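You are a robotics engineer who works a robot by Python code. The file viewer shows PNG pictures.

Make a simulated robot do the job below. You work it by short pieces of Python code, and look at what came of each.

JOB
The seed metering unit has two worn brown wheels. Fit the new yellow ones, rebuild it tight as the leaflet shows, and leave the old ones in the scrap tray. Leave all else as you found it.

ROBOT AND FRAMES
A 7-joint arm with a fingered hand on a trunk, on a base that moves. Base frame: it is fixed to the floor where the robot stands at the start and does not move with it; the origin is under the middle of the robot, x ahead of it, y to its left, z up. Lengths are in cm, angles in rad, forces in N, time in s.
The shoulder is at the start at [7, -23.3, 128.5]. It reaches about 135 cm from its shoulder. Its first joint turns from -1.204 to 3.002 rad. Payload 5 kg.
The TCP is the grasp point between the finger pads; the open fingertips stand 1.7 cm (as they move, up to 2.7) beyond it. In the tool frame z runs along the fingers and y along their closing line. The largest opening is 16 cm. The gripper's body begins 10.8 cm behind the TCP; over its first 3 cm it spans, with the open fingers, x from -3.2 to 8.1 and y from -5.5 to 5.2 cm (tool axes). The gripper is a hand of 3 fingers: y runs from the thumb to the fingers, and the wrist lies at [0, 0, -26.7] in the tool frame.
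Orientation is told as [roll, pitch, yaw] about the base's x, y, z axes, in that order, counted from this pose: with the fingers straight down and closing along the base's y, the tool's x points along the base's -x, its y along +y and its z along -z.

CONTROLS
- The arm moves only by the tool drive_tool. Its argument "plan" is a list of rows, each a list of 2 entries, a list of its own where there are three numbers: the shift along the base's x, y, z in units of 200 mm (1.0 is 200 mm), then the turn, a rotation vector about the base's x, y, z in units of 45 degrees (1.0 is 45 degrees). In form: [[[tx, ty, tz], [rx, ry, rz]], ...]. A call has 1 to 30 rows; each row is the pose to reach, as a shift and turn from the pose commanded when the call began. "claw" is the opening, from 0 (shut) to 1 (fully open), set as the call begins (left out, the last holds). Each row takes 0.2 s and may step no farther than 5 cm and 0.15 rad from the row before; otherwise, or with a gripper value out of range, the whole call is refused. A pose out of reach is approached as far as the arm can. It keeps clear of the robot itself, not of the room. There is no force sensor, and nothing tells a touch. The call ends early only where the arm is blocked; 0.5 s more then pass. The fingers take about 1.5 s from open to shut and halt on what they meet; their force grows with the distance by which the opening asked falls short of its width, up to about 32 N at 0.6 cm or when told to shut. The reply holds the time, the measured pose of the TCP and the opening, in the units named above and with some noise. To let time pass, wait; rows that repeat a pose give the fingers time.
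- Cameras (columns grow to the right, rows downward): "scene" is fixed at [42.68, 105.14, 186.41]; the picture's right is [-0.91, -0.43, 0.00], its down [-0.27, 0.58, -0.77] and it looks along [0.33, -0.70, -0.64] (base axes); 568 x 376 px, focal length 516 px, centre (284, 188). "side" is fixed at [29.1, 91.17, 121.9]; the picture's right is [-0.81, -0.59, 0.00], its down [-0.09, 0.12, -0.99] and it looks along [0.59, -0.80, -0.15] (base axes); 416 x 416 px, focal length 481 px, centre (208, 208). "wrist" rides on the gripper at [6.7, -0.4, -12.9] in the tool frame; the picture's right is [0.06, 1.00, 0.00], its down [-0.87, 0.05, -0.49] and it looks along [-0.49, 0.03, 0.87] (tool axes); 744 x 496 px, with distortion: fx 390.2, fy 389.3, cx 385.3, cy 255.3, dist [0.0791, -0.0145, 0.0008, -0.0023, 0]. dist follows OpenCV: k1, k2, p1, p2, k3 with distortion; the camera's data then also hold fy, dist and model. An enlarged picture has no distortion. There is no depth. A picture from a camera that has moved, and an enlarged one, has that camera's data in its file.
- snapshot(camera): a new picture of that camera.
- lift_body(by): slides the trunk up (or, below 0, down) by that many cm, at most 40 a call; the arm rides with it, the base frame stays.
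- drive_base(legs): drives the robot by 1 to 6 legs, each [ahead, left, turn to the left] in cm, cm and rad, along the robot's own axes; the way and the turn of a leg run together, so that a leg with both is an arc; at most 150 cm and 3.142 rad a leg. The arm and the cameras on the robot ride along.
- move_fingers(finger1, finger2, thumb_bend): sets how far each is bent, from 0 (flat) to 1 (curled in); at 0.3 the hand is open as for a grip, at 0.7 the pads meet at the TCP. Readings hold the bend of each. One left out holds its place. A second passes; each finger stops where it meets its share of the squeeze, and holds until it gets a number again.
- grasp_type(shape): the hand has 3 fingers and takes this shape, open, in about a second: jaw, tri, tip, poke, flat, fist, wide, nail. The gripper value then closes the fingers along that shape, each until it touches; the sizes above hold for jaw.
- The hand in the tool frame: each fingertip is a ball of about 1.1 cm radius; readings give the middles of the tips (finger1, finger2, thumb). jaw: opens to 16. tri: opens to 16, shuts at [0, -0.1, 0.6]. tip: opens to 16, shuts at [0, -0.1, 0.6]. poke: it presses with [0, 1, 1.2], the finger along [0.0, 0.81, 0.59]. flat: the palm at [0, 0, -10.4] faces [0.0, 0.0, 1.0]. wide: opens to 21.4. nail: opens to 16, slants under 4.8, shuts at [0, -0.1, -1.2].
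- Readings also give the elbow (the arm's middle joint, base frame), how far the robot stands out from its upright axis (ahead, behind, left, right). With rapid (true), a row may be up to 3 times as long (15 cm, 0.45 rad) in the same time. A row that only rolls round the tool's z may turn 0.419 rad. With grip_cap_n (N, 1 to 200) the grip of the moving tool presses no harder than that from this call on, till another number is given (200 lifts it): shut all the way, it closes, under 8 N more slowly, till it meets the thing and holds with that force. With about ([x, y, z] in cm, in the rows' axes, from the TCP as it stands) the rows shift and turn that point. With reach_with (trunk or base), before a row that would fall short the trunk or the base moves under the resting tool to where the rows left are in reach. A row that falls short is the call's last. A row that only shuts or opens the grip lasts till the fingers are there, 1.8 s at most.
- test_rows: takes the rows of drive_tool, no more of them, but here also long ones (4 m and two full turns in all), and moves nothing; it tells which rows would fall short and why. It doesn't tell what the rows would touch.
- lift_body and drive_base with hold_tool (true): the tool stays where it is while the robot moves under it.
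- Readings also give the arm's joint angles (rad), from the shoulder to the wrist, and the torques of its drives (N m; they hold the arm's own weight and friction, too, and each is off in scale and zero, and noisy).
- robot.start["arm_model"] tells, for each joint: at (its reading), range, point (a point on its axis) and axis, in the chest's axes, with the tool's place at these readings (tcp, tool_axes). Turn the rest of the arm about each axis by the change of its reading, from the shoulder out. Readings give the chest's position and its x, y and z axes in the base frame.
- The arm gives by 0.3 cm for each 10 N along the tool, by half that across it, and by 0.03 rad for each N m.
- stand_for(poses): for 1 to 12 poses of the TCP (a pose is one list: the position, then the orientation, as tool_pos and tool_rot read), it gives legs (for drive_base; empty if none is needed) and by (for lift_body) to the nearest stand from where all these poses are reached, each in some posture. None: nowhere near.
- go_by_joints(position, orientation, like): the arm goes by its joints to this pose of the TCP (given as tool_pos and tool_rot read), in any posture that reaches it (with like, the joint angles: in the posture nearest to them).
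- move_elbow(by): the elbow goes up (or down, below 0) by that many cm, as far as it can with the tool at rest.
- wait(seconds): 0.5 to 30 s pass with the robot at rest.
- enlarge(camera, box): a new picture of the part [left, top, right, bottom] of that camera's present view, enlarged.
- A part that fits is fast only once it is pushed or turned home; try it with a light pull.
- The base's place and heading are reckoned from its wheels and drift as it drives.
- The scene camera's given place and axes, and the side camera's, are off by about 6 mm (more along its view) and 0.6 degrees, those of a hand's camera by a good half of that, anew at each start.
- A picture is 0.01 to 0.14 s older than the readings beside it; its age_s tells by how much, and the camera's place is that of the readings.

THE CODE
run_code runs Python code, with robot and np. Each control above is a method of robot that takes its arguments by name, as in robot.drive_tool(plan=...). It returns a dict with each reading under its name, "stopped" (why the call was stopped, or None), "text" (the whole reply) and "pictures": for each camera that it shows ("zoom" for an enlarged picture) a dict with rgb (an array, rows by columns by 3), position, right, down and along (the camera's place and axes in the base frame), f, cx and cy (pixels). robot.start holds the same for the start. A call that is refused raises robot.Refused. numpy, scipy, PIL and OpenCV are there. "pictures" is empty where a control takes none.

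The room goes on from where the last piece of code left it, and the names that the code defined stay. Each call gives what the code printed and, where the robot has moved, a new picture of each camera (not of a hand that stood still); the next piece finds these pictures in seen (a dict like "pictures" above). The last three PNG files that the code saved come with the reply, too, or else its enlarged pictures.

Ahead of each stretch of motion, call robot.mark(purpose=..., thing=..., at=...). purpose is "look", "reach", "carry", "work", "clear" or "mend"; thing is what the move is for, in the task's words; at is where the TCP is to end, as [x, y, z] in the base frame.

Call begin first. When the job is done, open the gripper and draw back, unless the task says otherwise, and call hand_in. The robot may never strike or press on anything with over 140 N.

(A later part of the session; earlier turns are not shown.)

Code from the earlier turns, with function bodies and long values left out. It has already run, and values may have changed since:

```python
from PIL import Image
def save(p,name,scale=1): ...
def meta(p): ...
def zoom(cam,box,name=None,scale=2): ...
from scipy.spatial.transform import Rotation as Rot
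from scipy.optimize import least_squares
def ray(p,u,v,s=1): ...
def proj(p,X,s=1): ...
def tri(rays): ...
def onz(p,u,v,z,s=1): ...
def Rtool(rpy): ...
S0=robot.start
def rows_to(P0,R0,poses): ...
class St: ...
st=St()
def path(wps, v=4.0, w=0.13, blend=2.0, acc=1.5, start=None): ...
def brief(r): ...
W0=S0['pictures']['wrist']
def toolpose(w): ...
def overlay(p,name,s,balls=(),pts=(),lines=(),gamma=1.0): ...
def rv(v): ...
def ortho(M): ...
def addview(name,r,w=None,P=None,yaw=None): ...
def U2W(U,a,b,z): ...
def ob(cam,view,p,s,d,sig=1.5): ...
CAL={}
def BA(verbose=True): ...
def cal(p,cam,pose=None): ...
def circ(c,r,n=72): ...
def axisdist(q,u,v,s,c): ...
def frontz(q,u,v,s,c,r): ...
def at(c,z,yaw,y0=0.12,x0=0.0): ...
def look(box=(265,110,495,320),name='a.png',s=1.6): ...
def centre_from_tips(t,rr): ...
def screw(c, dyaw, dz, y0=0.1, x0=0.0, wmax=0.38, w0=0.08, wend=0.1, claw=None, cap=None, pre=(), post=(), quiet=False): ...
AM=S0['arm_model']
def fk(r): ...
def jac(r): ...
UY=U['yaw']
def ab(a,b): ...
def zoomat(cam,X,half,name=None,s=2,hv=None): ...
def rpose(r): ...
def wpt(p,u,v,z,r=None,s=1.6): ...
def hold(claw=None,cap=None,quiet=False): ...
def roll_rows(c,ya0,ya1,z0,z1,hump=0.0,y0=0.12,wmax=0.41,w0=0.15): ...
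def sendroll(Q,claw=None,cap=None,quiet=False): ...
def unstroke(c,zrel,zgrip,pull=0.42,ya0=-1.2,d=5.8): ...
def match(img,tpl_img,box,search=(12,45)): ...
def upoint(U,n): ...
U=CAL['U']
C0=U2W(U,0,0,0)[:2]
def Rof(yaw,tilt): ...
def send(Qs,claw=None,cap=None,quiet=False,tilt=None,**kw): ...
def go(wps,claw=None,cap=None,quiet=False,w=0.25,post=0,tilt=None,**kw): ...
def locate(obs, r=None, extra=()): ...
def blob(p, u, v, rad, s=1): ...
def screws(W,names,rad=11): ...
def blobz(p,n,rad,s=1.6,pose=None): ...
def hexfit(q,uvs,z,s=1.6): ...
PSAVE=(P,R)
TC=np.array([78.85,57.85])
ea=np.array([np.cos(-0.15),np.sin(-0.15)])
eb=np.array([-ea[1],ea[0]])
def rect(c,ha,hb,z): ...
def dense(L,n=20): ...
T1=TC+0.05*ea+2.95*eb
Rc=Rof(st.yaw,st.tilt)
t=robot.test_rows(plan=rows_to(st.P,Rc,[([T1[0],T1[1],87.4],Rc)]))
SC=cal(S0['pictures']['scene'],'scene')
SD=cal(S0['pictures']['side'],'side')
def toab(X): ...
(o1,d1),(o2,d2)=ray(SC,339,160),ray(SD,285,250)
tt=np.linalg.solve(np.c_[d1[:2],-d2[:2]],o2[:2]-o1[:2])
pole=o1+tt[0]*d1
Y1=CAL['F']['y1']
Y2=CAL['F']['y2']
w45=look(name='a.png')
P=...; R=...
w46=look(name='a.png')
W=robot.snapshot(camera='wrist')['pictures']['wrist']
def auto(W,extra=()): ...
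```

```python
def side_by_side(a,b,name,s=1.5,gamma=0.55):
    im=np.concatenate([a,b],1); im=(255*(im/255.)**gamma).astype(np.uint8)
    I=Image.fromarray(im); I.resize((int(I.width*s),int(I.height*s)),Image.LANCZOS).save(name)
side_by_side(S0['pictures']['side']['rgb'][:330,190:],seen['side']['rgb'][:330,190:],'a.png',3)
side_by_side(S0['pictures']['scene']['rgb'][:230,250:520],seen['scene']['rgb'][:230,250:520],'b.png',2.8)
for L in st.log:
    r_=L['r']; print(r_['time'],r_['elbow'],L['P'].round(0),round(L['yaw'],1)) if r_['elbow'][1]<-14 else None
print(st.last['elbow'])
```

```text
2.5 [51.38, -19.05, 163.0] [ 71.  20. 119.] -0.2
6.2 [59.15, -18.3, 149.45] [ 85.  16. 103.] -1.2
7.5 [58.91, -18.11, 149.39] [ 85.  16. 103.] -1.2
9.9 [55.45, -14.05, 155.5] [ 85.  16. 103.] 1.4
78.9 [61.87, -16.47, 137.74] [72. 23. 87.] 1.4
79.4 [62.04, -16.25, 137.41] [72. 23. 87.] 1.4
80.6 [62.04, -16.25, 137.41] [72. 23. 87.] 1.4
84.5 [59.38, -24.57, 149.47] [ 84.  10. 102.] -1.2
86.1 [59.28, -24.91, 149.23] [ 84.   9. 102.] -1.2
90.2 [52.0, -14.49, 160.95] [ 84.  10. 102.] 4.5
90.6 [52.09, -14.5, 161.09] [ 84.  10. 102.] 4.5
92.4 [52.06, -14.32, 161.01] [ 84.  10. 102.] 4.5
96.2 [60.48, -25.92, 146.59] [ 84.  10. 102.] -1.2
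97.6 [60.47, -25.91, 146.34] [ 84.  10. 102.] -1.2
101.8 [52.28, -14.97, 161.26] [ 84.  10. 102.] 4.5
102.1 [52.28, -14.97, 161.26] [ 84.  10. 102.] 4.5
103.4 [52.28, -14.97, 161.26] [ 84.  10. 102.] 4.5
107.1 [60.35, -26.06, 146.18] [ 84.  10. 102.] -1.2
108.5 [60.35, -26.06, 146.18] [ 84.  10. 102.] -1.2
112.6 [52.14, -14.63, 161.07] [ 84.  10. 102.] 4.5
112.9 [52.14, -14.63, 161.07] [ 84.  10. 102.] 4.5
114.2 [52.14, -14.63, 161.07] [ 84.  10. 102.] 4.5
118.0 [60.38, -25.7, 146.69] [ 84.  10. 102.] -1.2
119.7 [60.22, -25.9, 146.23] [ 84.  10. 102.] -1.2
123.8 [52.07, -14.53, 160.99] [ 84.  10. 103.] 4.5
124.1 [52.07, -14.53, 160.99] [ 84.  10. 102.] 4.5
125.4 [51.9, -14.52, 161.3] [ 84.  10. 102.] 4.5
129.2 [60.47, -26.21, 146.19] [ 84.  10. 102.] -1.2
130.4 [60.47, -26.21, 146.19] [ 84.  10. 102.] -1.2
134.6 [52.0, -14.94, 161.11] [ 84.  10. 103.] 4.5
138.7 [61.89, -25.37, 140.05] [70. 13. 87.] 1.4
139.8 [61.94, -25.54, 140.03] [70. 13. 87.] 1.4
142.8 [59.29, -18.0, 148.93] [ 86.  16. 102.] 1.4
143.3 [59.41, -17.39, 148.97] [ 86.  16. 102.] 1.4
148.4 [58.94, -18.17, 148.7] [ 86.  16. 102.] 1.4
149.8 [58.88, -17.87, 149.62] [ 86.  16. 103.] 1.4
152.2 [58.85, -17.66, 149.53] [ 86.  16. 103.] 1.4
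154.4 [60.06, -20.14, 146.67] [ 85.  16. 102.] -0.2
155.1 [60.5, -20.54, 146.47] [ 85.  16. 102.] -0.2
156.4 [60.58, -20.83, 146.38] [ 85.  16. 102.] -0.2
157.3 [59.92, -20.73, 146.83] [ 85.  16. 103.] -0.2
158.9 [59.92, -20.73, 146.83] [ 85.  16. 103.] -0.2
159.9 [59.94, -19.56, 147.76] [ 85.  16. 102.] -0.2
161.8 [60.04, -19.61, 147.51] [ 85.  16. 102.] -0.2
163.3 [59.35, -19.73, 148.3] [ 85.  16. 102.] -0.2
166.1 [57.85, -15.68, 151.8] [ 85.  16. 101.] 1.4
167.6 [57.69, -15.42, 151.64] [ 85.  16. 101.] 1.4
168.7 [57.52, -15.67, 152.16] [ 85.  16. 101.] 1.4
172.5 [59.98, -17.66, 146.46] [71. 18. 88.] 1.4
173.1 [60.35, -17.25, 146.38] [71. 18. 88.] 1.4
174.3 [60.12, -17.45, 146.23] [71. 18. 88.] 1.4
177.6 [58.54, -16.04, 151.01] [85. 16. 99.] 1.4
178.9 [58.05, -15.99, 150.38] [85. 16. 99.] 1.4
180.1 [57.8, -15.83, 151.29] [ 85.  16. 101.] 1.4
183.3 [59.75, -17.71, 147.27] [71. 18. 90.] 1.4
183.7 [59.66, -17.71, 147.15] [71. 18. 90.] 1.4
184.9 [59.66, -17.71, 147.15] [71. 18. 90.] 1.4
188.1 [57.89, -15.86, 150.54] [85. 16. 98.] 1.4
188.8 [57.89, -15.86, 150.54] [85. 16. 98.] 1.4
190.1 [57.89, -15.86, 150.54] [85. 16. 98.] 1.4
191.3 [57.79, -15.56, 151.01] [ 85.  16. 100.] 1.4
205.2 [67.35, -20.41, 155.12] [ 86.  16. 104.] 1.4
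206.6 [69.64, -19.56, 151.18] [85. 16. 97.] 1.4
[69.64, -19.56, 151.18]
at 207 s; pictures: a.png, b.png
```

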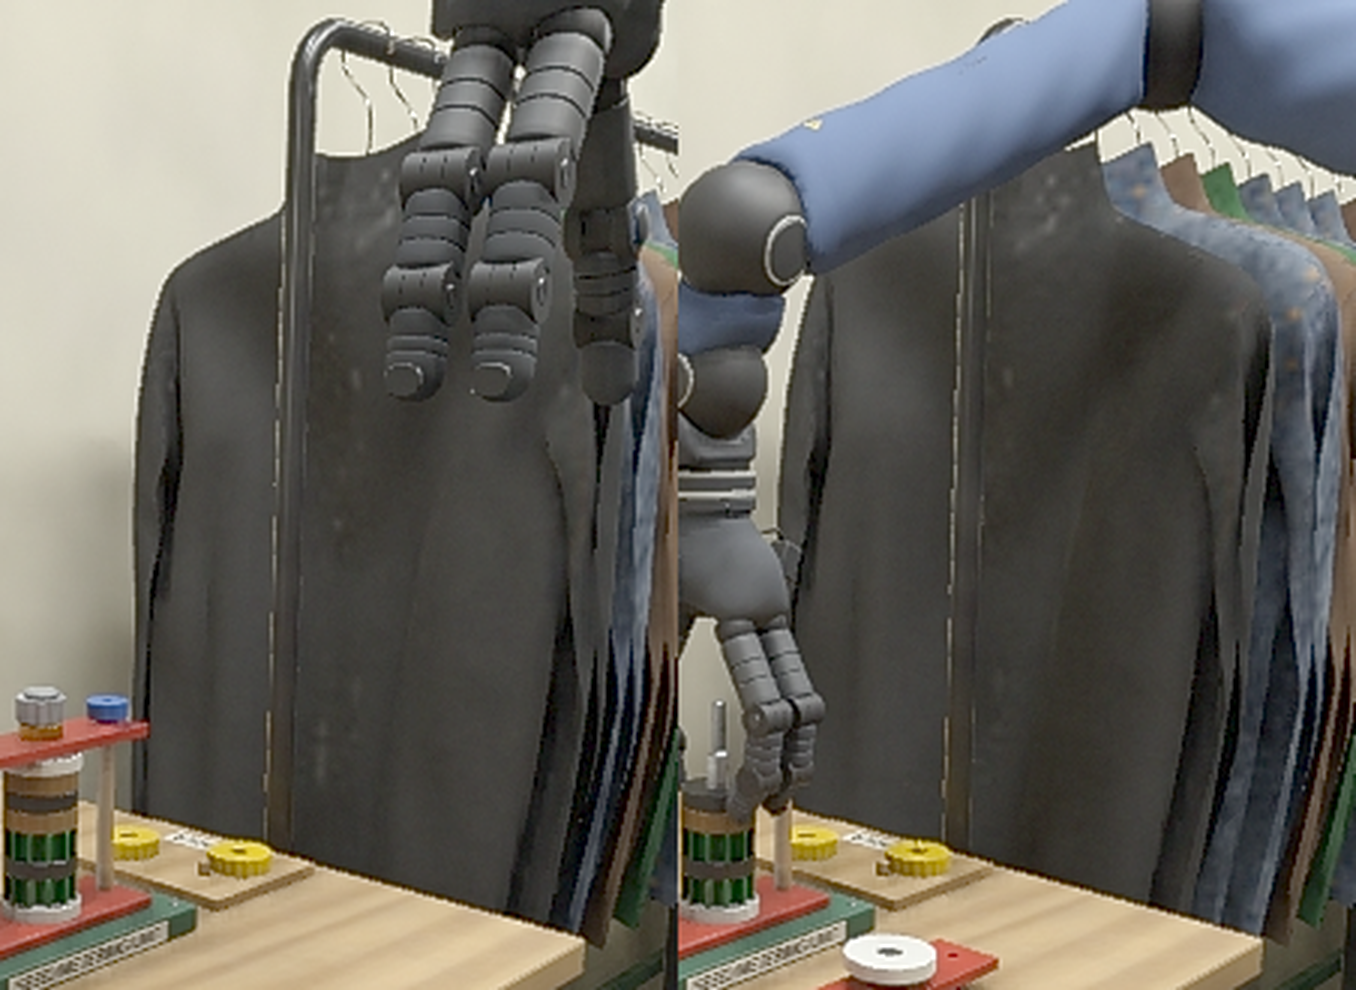

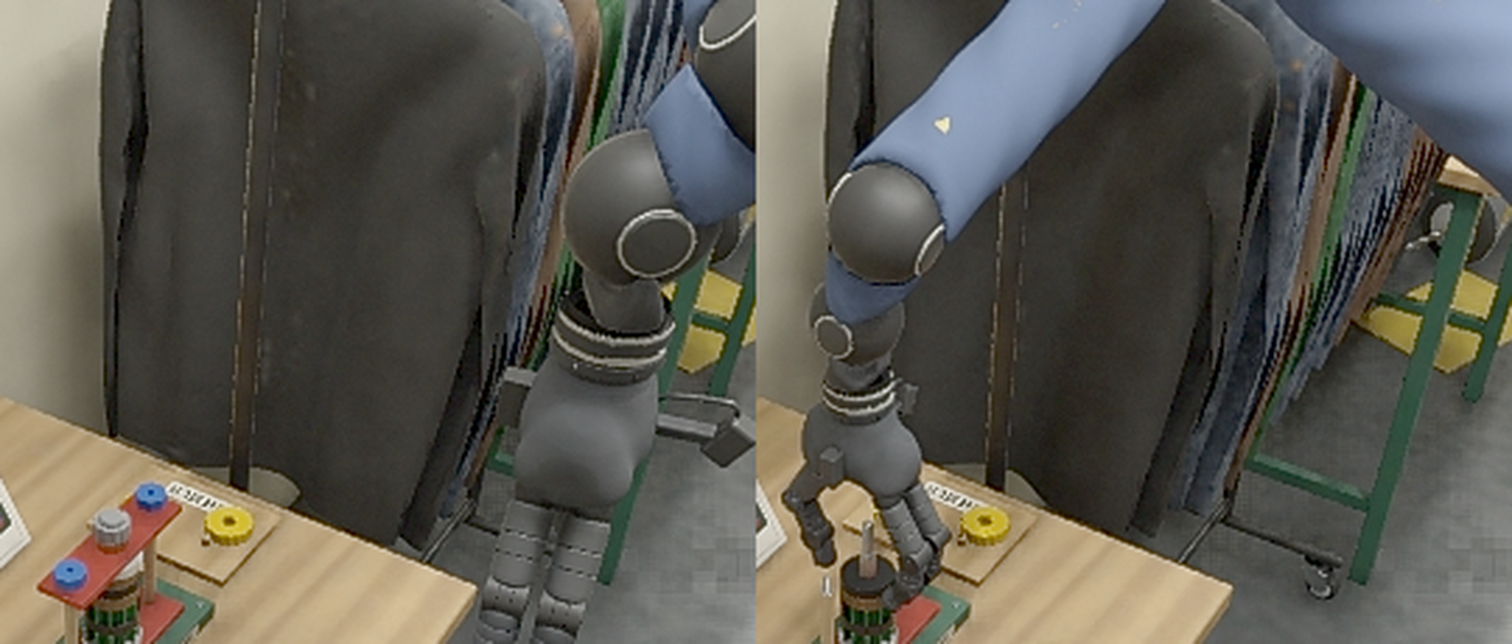

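```python
print('pole top',axisdist(SD,297,8,1,pole[:2]), 'collar',axisdist(SD,313,50,1,pole[:2]+[0,-8]))
print('near shoulder now',tri([ray(SC,433.6,20),ray(SD,382,95)]))
print('near shoulder start',tri([ray(SC,441,18),ray(SD,394,92)]))
print('near hem now',tri([ray(SC,392,192),ray(SD,360,304)]))
a=zoom('side',[290,0,416,126],'a.png',2); b=zoom('scene',[330,0,500,113],'b.png',2)
p_,a_,t_=fk(st.last); print(p_)
```

```text
pole top (-0.977, 152.53) collar (-1.822, 143.93)
near shoulder now (array([ 65.209, -28.503, 132.101]), [0.1, 0.1])
near shoulder start (array([ 63.179, -29.533, 132.667]), [0.34, 0.34])
near hem now (array([ 65.332, -17.226,  82.719]), [1.21, 1.21])
[[ 21.926   7.593 128.306]
 [ 21.984  -1.197 128.281]
 [ 35.732  -7.77  135.47 ]
 [ 69.849 -20.173 151.028]
 [ 83.119  16.087 133.062]
 [ 85.838  15.819 124.046]
 [ 85.757  15.846 118.547]]
at 207 s; pictures: a.png, b.png
```

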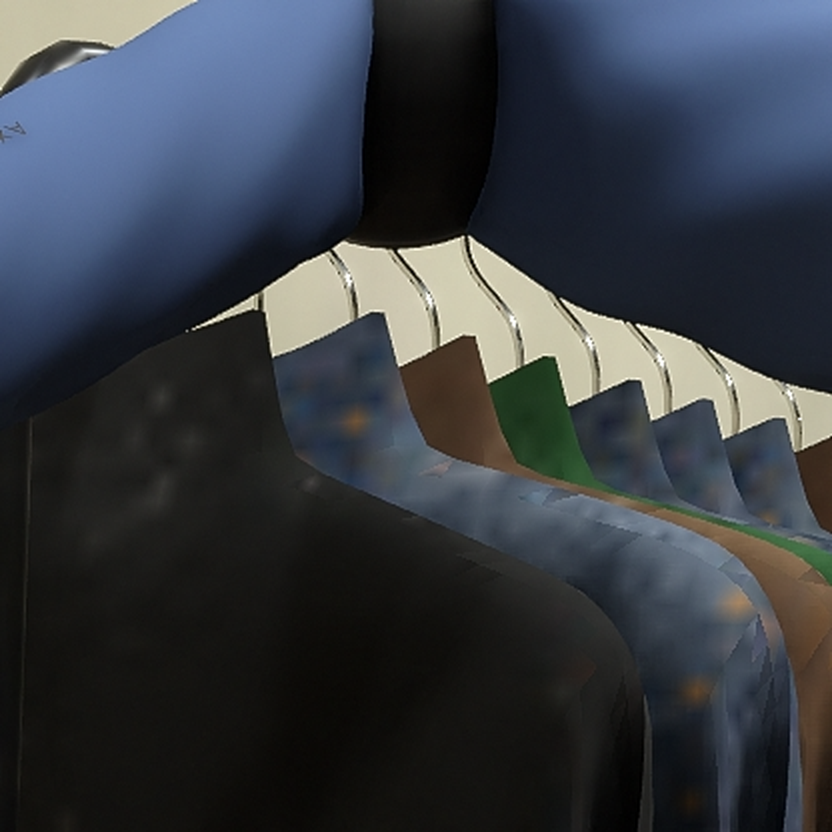

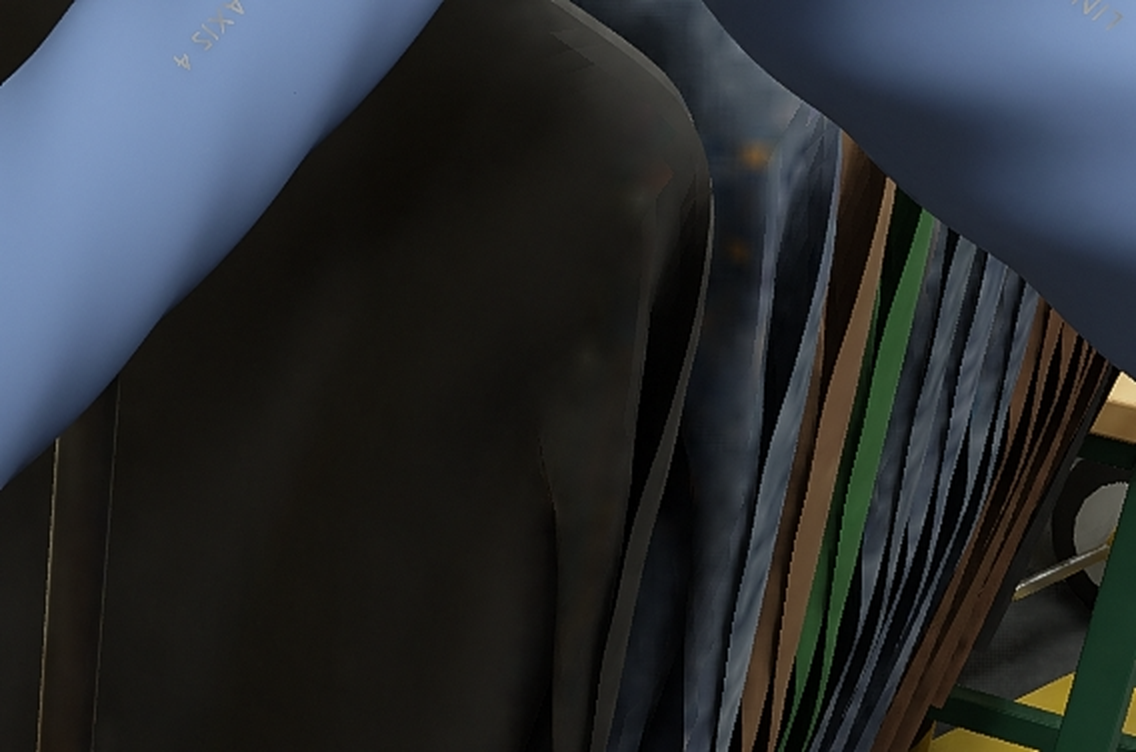

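```python
def fkq(qv,base,zc=128.3):
    Rc=rv([0,0,base[2]]); pc_=np.array([base[0]+0.7,base[1],zc])
    T=np.eye(4); pts=[]
    for i in range(7):
        p=np.array(AM['point'][i]);a=np.array(AM['axis'][i]);a=a/np.linalg.norm(a)
        pts.append(pc_+Rc@(T[:3,:3]@p+T[:3,3]))
        Ri=rv(a*(qv[i]-AM['at'][i])); Ti=np.eye(4);Ti[:3,:3]=Ri;Ti[:3,3]=p-Ri@p; T=T@Ti
    return np.array(pts),pc_+Rc@(T[:3,:3]@np.array(AM['tcp'])+T[:3,3]),Rc@T[:3,:3]@np.array(AM['tool_axes']).T
RG=np.array(AM['range'])
def ik(P,yaw,base,j5,zc=128.3):
    R=Rof(yaw,0)
    def f(qv):
        _,t,Rt=fkq(qv,base,zc); return np.r_[(t-P)/10,Rot.from_matrix(Rt@R.T).as_rotvec()*3,(qv[4]-j5)*0.05]
    s=least_squares(f,[2.0,0.2,-2.1,1.6,-1.1,0.4,0.0+1.416-yaw],bounds=(RG[:,0],RG[:,1])); return s.x,np.abs(s.fun[:6]).max()
def rackdist(pts):
    S=np.r_[np.linspace(pts[1],pts[3],20),np.linspace(pts[3],pts[4],20)]
    G=[[84.5,-18.2,z] for z in range(90,153,3)]+[[84.5-0.1*d,-18.2-d,152] for d in range(0,60,3)]
    for x in range(62,108,3):
        top=144-max(0,abs(x-84.5)-5)*0.65
        for y in range(-22,-60,-4): G+= [[x,y,z] for z in (top,top-8,top-16,top-25)]
    return np.min(np.linalg.norm(S[:,None]-np.array(G)[None],axis=2))-7
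tg={'Y1':([82,-5.8,88],0.9),'Y2':([91.3,-4,88],1.4),'Y2hi':([91.3,-4,105],1.4),'BM':([84.4,9.5,102],-1.2),'park2':([70,13,87],1.4),'C':([85.4,16,95],1.4),'T2':([78.5,55,87.4],1.4)}
for base,zc in [((14.6,22.7,0),128.3),((14.6,22.7,0),150),((15,45,0),128.3),((15,55,0),128.3),((20,55,0),128.3),((10,45,0),128.3),((15,45,0),143)]:
    out=[]
    for k,(P_,y_) in tg.items():
        qv,e=ik(np.array(P_),y_,base,-1.2,zc); pts,_,_=fkq(qv,base,zc); out.append(f"{k}:{rackdist(pts):.0f}{'!' if e>0.02 else ''} {pts[3].round(0).astype(int)}")
    print(base,zc,' '.join(out))
```

```text
(14.6, 22.7, 0) 128.3 Y1:-6 [ 61 -40 139] Y2:-6 [ 65 -35 139] Y2hi:-0 [ 61 -33 153] BM:2 [ 66 -27 151] park2:-6 [ 71 -27 139] C:-2 [ 71 -22 145] T2:25 [ 75  15 137]
(14.6, 22.7, 0) 150 Y1:-5 [ 61 -39 140] Y2:-6 [ 66 -34 140] Y2hi:-3 [ 66 -35 156] BM:2 [ 71 -28 154] park2:-6 [ 70 -27 138] C:-2 [ 74 -22 147] T2:27 [ 75  16 139]
(15, 45, 0) 128.3 Y1:-3 [ 48 -27 139] Y2:-3 [ 56 -23 138] Y2hi:6 [ 52 -19 153] BM:10 [ 54 -19 151] park2:1 [ 54 -23 139] C:6 [ 61 -16 145] T2:27 [ 77  15 138]
(15, 55, 0) 128.3 Y1:2 [ 44 -19 139] Y2:3 [ 52 -15 138] Y2hi:9 [ 50 -12 151] BM:15 [ 49 -12 151] park2:8 [ 46 -18 139] C:11 [ 55 -11 145] T2:28 [ 75  15 139]
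(20, 55, 0) 128.3 Y1:1 [ 45 -21 139] Y2:1 [ 53 -17 139] Y2hi:8 [ 50 -15 150] BM:13 [ 51 -14 151] park2:6 [ 48 -20 139] C:9 [ 57 -13 145] T2:27 [ 80  15 139]
(10, 45, 0) 128.3 Y1:-2 [ 47 -25 139] Y2:-1 [ 54 -20 138] Y2hi:8 [ 51 -16 152] BM:12 [ 52 -16 151] park2:3 [ 51 -22 138] C:8 [ 58 -14 145] T2:29 [ 72  15 138]
(15, 45, 0) 143 Y1:-4 [ 49 -28 140] Y2:-3 [ 56 -23 140] Y2hi:4 [ 55 -22 155] BM:9 [ 58 -21 153] park2:-0 [ 55 -24 139] C:5 [ 63 -17 147] T2:27 [ 78  15 139]
at 207 s; pictures: none, as the robot has not moved
```

```python
for base in [(5,55,0),(5,60,0),(10,62,0),(12,66,0),(0,55,0)]:
    out=[]
    for k,(P_,y_) in tg.items():
        qv,e=ik(np.array(P_),y_,base,-1.3); pts,_,_=fkq(qv,base); out.append(f"{k}:{rackdist(pts):.0f}{'!' if e>0.02 else ''} {pts[3].round(0).astype(int)}")
    print(base,' '.join(out))
Rc=Rof(st.yaw,st.tilt)
for base in [(5,60),(10,62),(12,66)]:
    D=np.array([base[0]-14.64,base[1]-22.73,0])
    seq=[([85.4,16,107],1.416),([91.3,-4,105],1.416),([91.3,-4,88],1.416),([91.3,-4,107],1.416),([85.4,16,107],1.416),([85.4,16,95],1.416),([78.5,55,100],1.416),([78.5,55,87.4],1.416),([82,-6,104],0.9),([82,-6,88],0.9),([70,13,100],1.416),([70,13,87],1.416),([84.4,9.5,107],3.0),([84.4,9.5,102],3.6),([84.4,9.5,102],1.),([84.4,9.5,102],-1.8)]
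    try:
        t=robot.test_rows(plan=rows_to(st.P,Rc,[(np.array(p)-D,Rof(y,st.tilt)) for p,y in seq])); print(base,t['text'].split('\n')[0])
    except robot.Refused as e: print(e)
```

```text
(5, 55, 0) Y1:5 [ 42 -16 135] Y2:7 [ 50 -10 134] Y2hi:10 [ 48  -7 148] BM:16 [ 46  -9 147] park2:12 [ 41 -16 134] C:13 [ 51  -7 141] T2:31 [ 66  16 134]
(5, 60, 0) Y1:7 [ 41 -11 134] Y2:9 [ 49  -5 134] Y2hi:11 [ 48  -2 148] BM:18 [ 45  -5 147] park2:15 [ 38 -13 134] C:16 [ 49  -4 141] T2:31 [ 64  16 135]
(10, 62, 0) Y1:7 [ 41 -12 135] Y2:8 [ 50  -7 134] Y2hi:11 [ 48  -4 148] BM:18 [ 45  -6 147] park2:15 [ 38 -13 134] C:15 [ 50  -5 141] T2:30 [ 68  15 135]
(12, 66, 0) Y1:7 [ 41  -9 135] Y2:9 [ 50  -4 134] Y2hi:11 [ 49  -1 148] BM:19 [ 44  -4 147] park2:17 [ 36 -11 134] C:17 [ 49  -4 141] T2:30 [ 68  15 135]
(0, 55, 0) Y1:7 [ 41 -13 134] Y2:9 [ 49  -5 133] Y2hi:12 [ 48  -2 147] BM:18 [ 45  -6 147] park2:14 [ 39 -14 134] C:16 [ 49  -4 141] T2:32 [ 61  17 134]
(5, 60) would fall short: row 16 (row 16: joint 3, 7 at its end (1 is at the shoulder); short by 0.1 cm and 0.768 rad; another posture of the arm reaches the last pose; with reach_with the robot looks for a place from which the rows are in reach)
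(10, 62) would fall short: row 16 (row 16: joint 3, 7 at its end (1 is at the shoulder); short by 0.1 cm and 0.785 rad; another posture of the arm reaches the last pose; with reach_with the robot looks for a place from which the rows are in reach)
(12, 66) would fall short: row 16 (row 16: joint 3, 7 at its end (1 is at the shoulder); short by 0.1 cm and 0.873 rad; another posture of the arm reaches the last pose; with reach_with the robot looks for a place from which the rows are in reach)
at 207 s; pictures: scene, wrist, side
```

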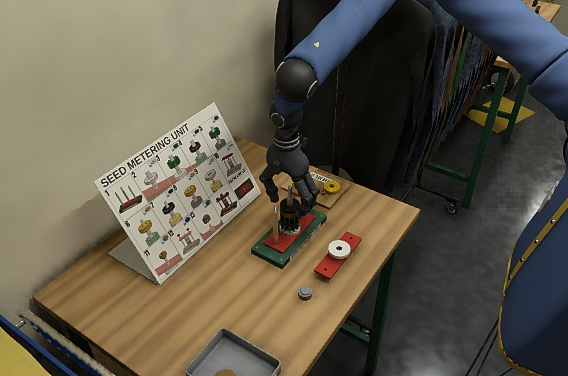

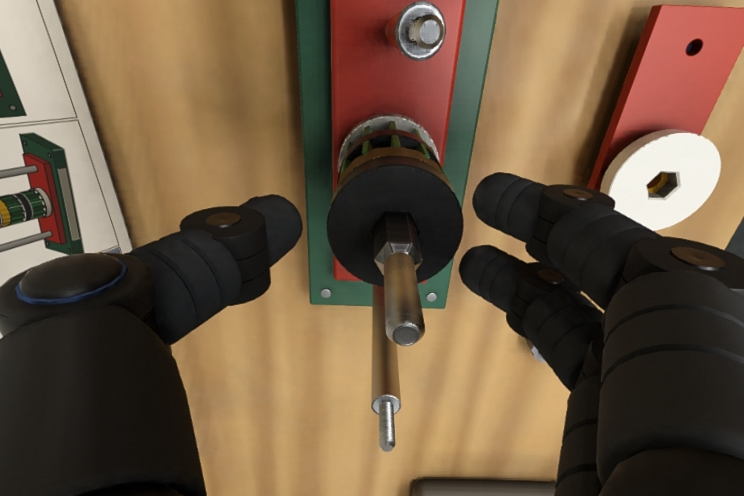

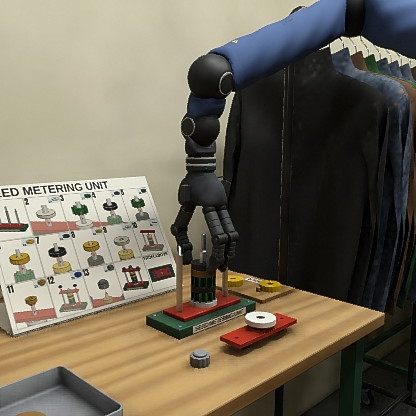

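```python
W=seen['wrist']
P,R=locate([(w46,1.6,'s++',386,697,2),(w46,1.6,'s-+',790,712,2),(W,1,'shaft',405,337,1),(W,1,'stud-',429,32,1),(W,1,'stud+',387.5,446,1)])
print('disc in tool',R.T@(np.r_[C0,96.25]-P))
st.P=P.copy()
r=send([np.array(at(C0,96.95,1.416,0.03))],quiet=True)
r=hold(claw=0.0,cap=12); print(centre_from_tips(r['fingertips'],3.6))
robot.mark(purpose='carry',thing='black spacer',at=[float(Y2[0]),float(Y2[1]),89.0])
r=go([(st.P[0],st.P[1],100.2,1.416)],v=0.9)
w47=look(name='b.png'); s47=zoomat('side',np.r_[C0,98],40,'c.png',2.2)
```

```text
located [85.75  16.065 97.062] sd [0.013 0.016 0.029] res [-0.2  0.  -0.   0.3  0.2 -1.7  0.3  0.4 -0.9  1.7]
disc in tool [0.156 0.273 0.818]
t 208.8 stop None | cmd [85.469 15.954 96.95 ] 1.416 | pos [85.53, 15.97, 96.86] [0.018, 0.0, 1.415] w 4.22
  tips [[1.59, 3.13, 0.55], [-1.49, 3.09, 0.57], [-0.06, -3.4, 0.5]] bend [0.6, 0.6, 0.59]
  q [2.054, 0.408, -2.142, 1.93, -1.08, 0.305, 0.059] tq [35.27, -6.2, 10.71, -1.76, -0.11, 0.18, 0.24]
[0.09  0.036 3.439]
t 210.1 stop None | cmd [ 85.469  15.954 100.2  ] 1.416 | pos [85.47, 15.76, 100.26] [0.017, -0.002, 1.414] w 4.19
  tips [[1.48, 2.98, 0.69], [-1.43, 2.97, 0.58], [-0.03, -3.46, 0.59]] bend [0.6, 0.6, 0.59]
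  q [2.093, 0.419, -2.117, 1.937, -1.108, 0.346, 0.056] tq [34.52, -5.46, 9.84, -2.56, -0.55, 0.56, 0.18]
at 210 s; pictures: scene, wrist, side, b.png, c.png
```

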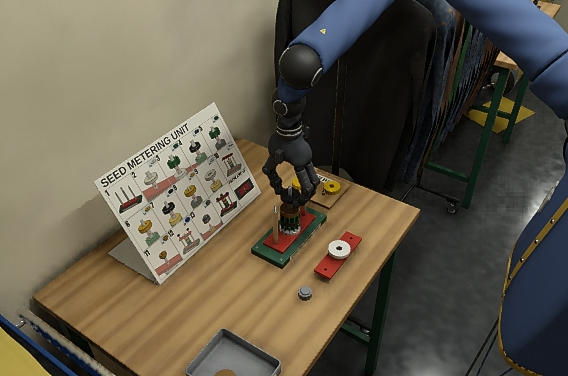

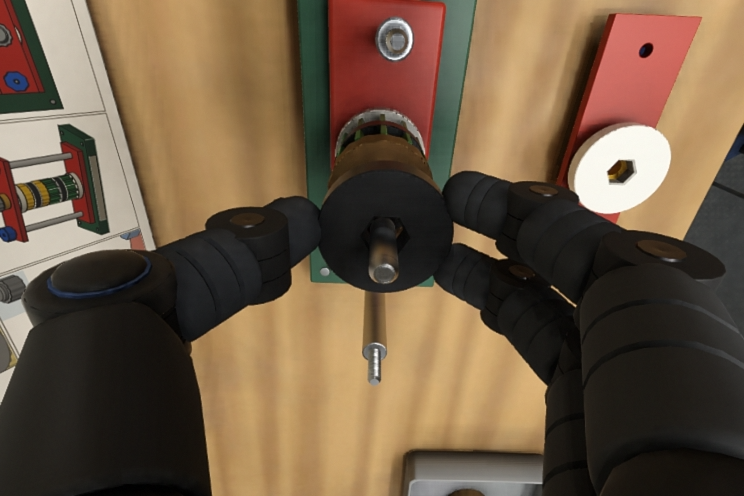

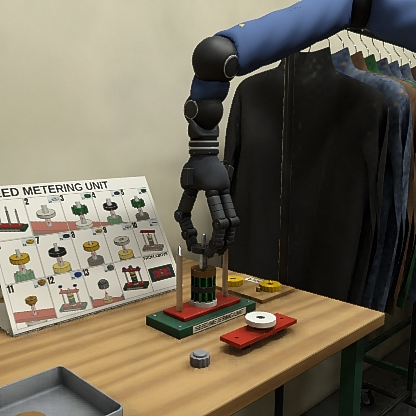

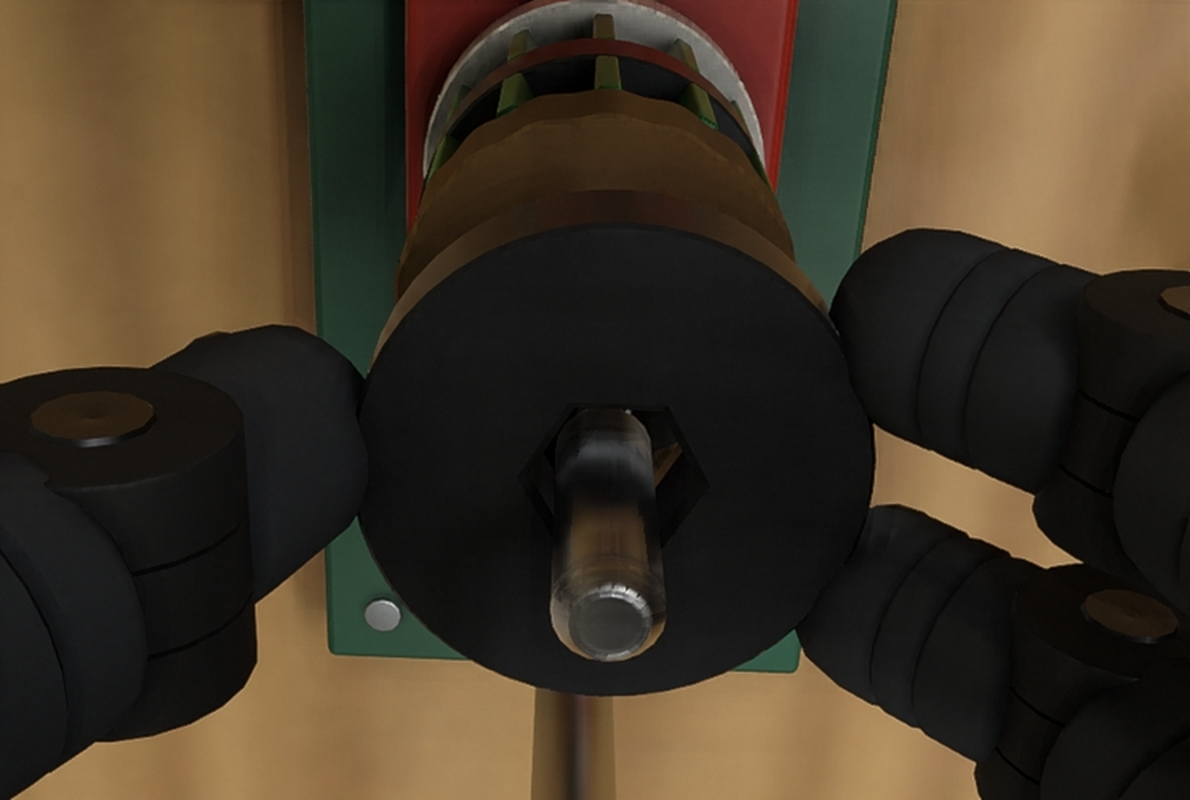

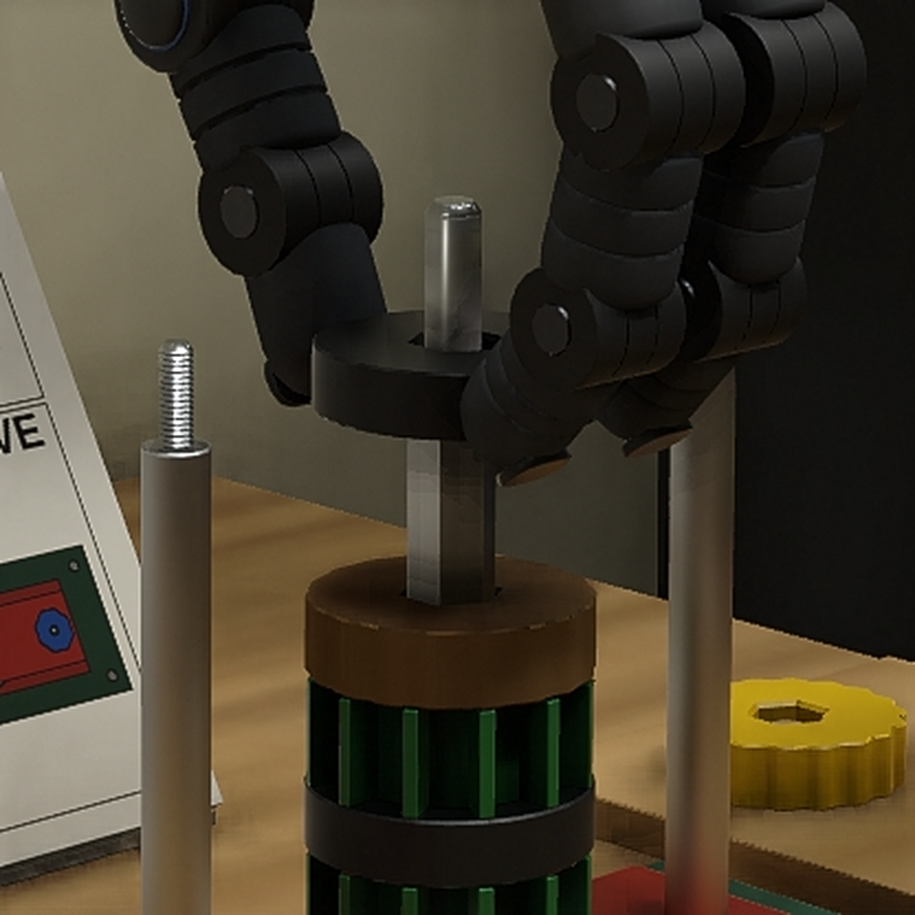

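```python
r=go([(st.P[0]+0.2,st.P[1]+0.1,108,1.416)],v=1.8)
print(r['elbow'])
r=robot.drive_base(legs=[[-9.3,37.3,0]],hold_tool=True); print(r['text']); st.last=r
w48=look(name='a.png')
```

```text
t 211.8 stop None | cmd [ 85.669  16.054 108.   ] 1.416 | pos [85.72, 16.15, 108.18] [0.02, 0.001, 1.413] w 4.15
  tips [[1.48, 2.98, 0.69], [-1.5, 3.15, 0.61], [-0.03, -3.46, 0.59]] bend [0.6, 0.6, 0.59]
  q [2.19, 0.417, -2.087, 1.913, -1.155, 0.464, 0.035] tq [34.79, -6.23, 10.61, -5.11, -0.22, -0.3, 0.03]
[65.87, -20.04, 157.6]
time: 219.9
tool_pos: [86.06, 15.79, 108.04]
tool_rot: [0.017, 0.003, 1.42]
width: 4.11
shape: jaw
bend: [0.6, 0.6, 0.59]
fingertips: [[1.47, 3.04, 0.68], [-1.54, 3.12, 0.73], [-0.03, -3.46, 0.59]]
joint angles: [2.286, 0.754, -2.414, 1.63, -1.25, 0.485, -0.674]
joint torques: [33.72, -23.63, 10.57, -4.62, -0.05, -0.34, 0.13]
elbow: [47.27, -0.7, 154.53]
trunk travel left (down, up): [-67.5, 26.5]
robot x, y, heading: [5.21, 58.65, 0.01]
stands out: [88.7, 28.0, 28.0, 70.9]
chest position: [5.87, 58.27, 128.41]
chest axes: [[0.9999, 0.014, -0.0045], [-0.014, 0.9999, 0.0048], [0.0045, -0.0048, 1.0]]
at 220 s; pictures: scene, wrist, side, a.png
```

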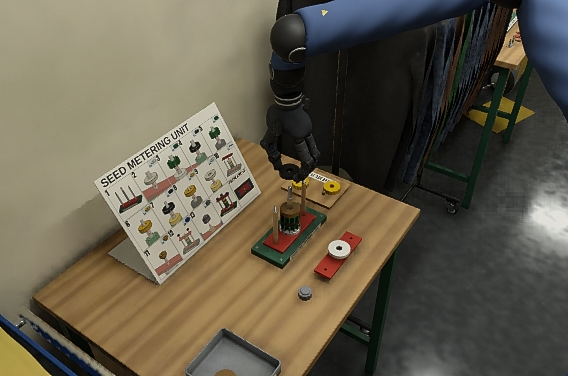

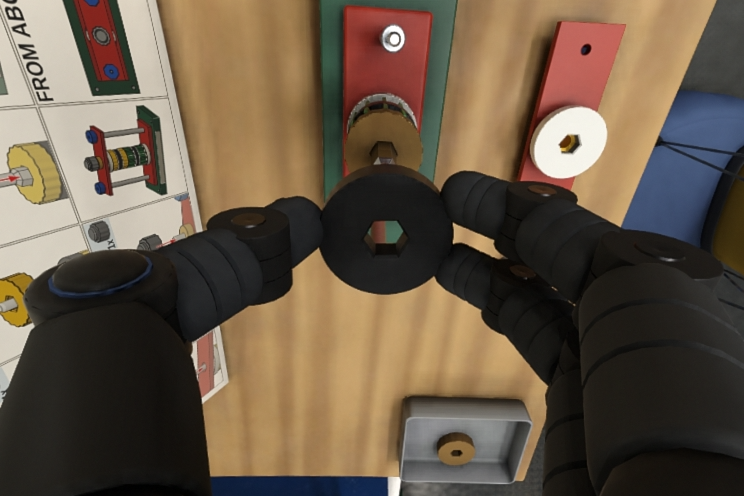

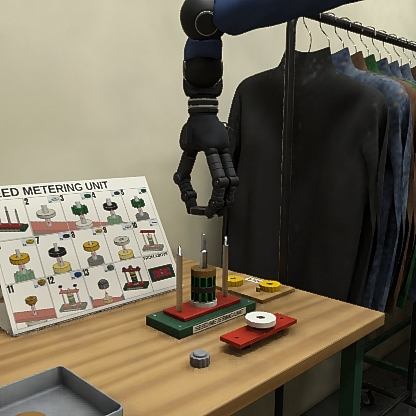

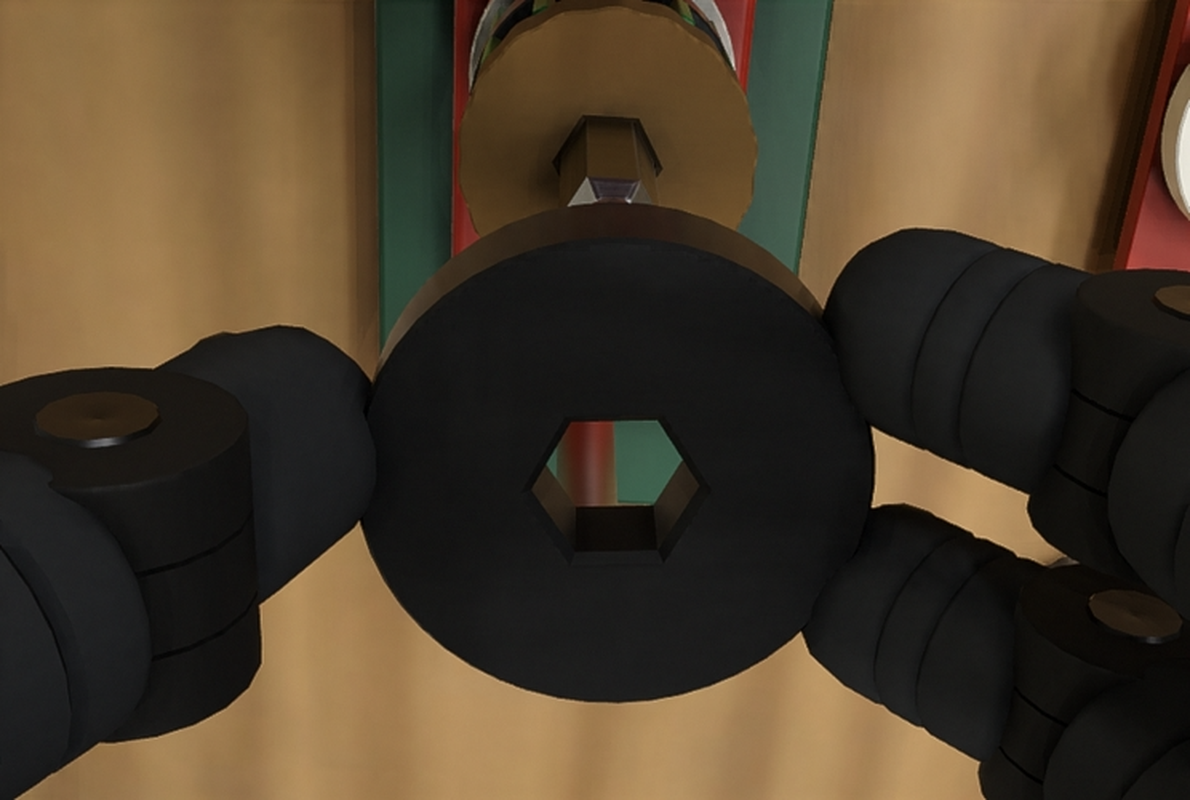

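```python
OFF=dict(d=np.zeros(3),yaw=0.0)
def rawpose(r): return np.array(r['tool_pos']),Rtool(r['tool_rot'])
def rpose(r):
    P,R=rawpose(r)
    if r['time']<219: return P,R
    Rz=rv([0,0,OFF['yaw']]); c=np.r_[C0,0]; return c+Rz@(P-c)+OFF['d'],Rz@R
def locate(obs,r=None,sp=0.12,sy=0.002,mix=True,quiet=False):
    r=r or st.last; P0,R0=rpose(r); P0=(P0+st.P)/2 if (r is st.last and mix) else P0
    def res(x):
        P,R=P0+x[:3],rv(x[3:])@R0; out=[]
        for p,s,n,u,v,sig in obs:
            X=upoint(U,n) if isinstance(n,str) else np.array(n)
            out+=list((proj(cal(p,'wrist',(P,R)),X,s)[0]-[u,v])/sig)
        return np.r_[out,x[:3]/[sp,sp,0.12],x[3:]/[0.002,0.002,sy]]
    s=least_squares(res,np.zeros(6)); sd=np.sqrt(np.diag(np.linalg.inv(s.jac.T@s.jac)))
    P,R=P0+s.x[:3],rv(s.x[3:])@R0
    if not quiet: print('located',P,'drot',s.x[3:],'sd',sd[[0,1,2,5]],'res',s.fun[:-6].round(1))
    return P,R
def hexpt(k,z,rad=0.945): a=-0.156+k*np.pi/3; return np.r_[C0+rad*np.array([np.cos(a),np.sin(a)]),z]
W=seen['wrist']
gq=cal(W0,'wrist',CAL['V']['v0'])
obs=[(W,1,'stud-',393,38,0.7),(w48,1.6,hexpt(0,95.62),553,163,2),(w48,1.6,hexpt(3,95.62),663,168,2),(w48,1.6,hexpt(5,95.62),583,116,2),(w48,1.6,hexpt(4,95.62),637,118,2)]
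Hm=onz(cal(seen_prev,'wrist',PSAVE),669,49,87.5) if 'seen_prev' in globals() else onz(cal(W45 if 'W45' in globals() else W,'wrist',PSAVE),669,49,87.5)
print(Hm); obs.append((W,1,Hm,586,49.5,0.7))
P,R=locate(obs,sp=1.5,sy=0.02,mix=False); print(rawpose(st.last)[0])
sb=zoomat('side',np.r_[C0,107],30); Xb=P+R@np.array([0,-0.05,0.1]); overlay(cal(sb,'side'),'a.png',2.2,lines=[circ(Xb,2.6)],balls=[(P+R@np.array(t),1.1) for t in st.last['fingertips']],gamma=0.6)
```

```text
[69.585 11.847 87.5  ]
located [ 85.475  15.855 108.075] drot [-0.002 -0.    -0.004] sd [0.026 0.027 0.071 0.003] res [ 1.6  1.2 -0.9 -0.6 -0.8  0.3 -0.7 -0.5  0.2  0.2  0.6 -1.1]
[ 86.06  15.79 108.04]
at 220 s; pictures: a.png
```

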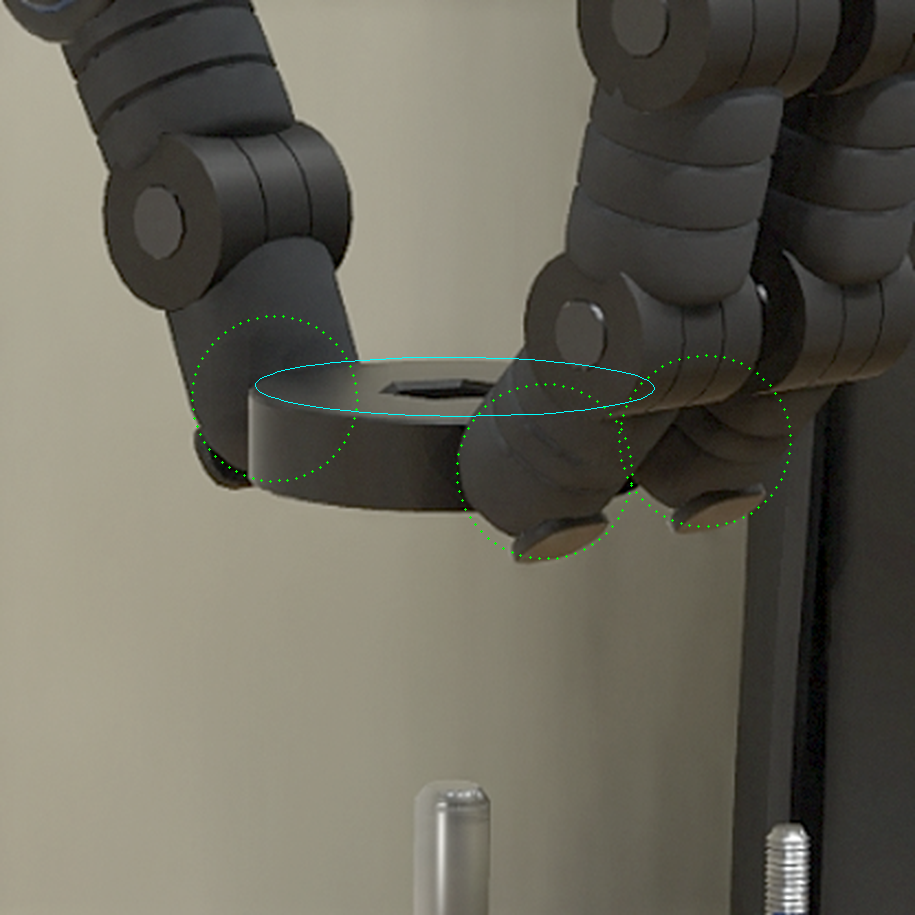

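```python
OFF=dict(d=np.array([-0.58,0.07,0.0]),yaw=-0.004)
st.P=P.copy(); st.yaw=1.416
def brief(r):
    P,R=rpose(r); e=Rot.from_matrix(R@np.diag([-1,1,-1.])).as_euler('xyz')
    print('t',r.get('time'),'| cmd',st.P,round(st.yaw,3),'| pos',P.round(2),e,'w',r.get('width'),'elbow',r['elbow'])
    print('  tips',r.get('fingertips'));print('  q',r.get('joint angles'),'tq',r.get('joint torques'))
r=go([at(Y2,106,1.7,0),at(Y2,93,1.75,-0.05),at(Y2,90.6,1.75,-0.05)],v=[4,3.5,1.5],blend=[5,2])
w49=look((225,60,545,330),name='a.png'); s49=zoomat('side',np.r_[Y2[:2],89],35,'b.png',2.2); c49=zoomat('scene',np.r_[Y2[:2],89],40,'c.png',2,hv=27)
```

```text
t 223.4 | cmd [91.275 -4.006 90.6  ] 1.75 | pos [91.21 -4.12 90.65] [0.015 0.    1.752] w 4.11 elbow [50.08, -4.73, 139.42]
  tips [[1.47, 3.04, 0.68], [-1.54, 3.12, 0.73], [-0.03, -3.46, 0.59]]
  q [1.92, 0.869, -2.299, 1.206, -1.23, 0.361, -1.426] tq [35.89, -16.68, 10.41, -3.71, -0.06, -0.59, 0.2]
at 223 s; pictures: scene, wrist, side, a.png, b.png, c.png
```

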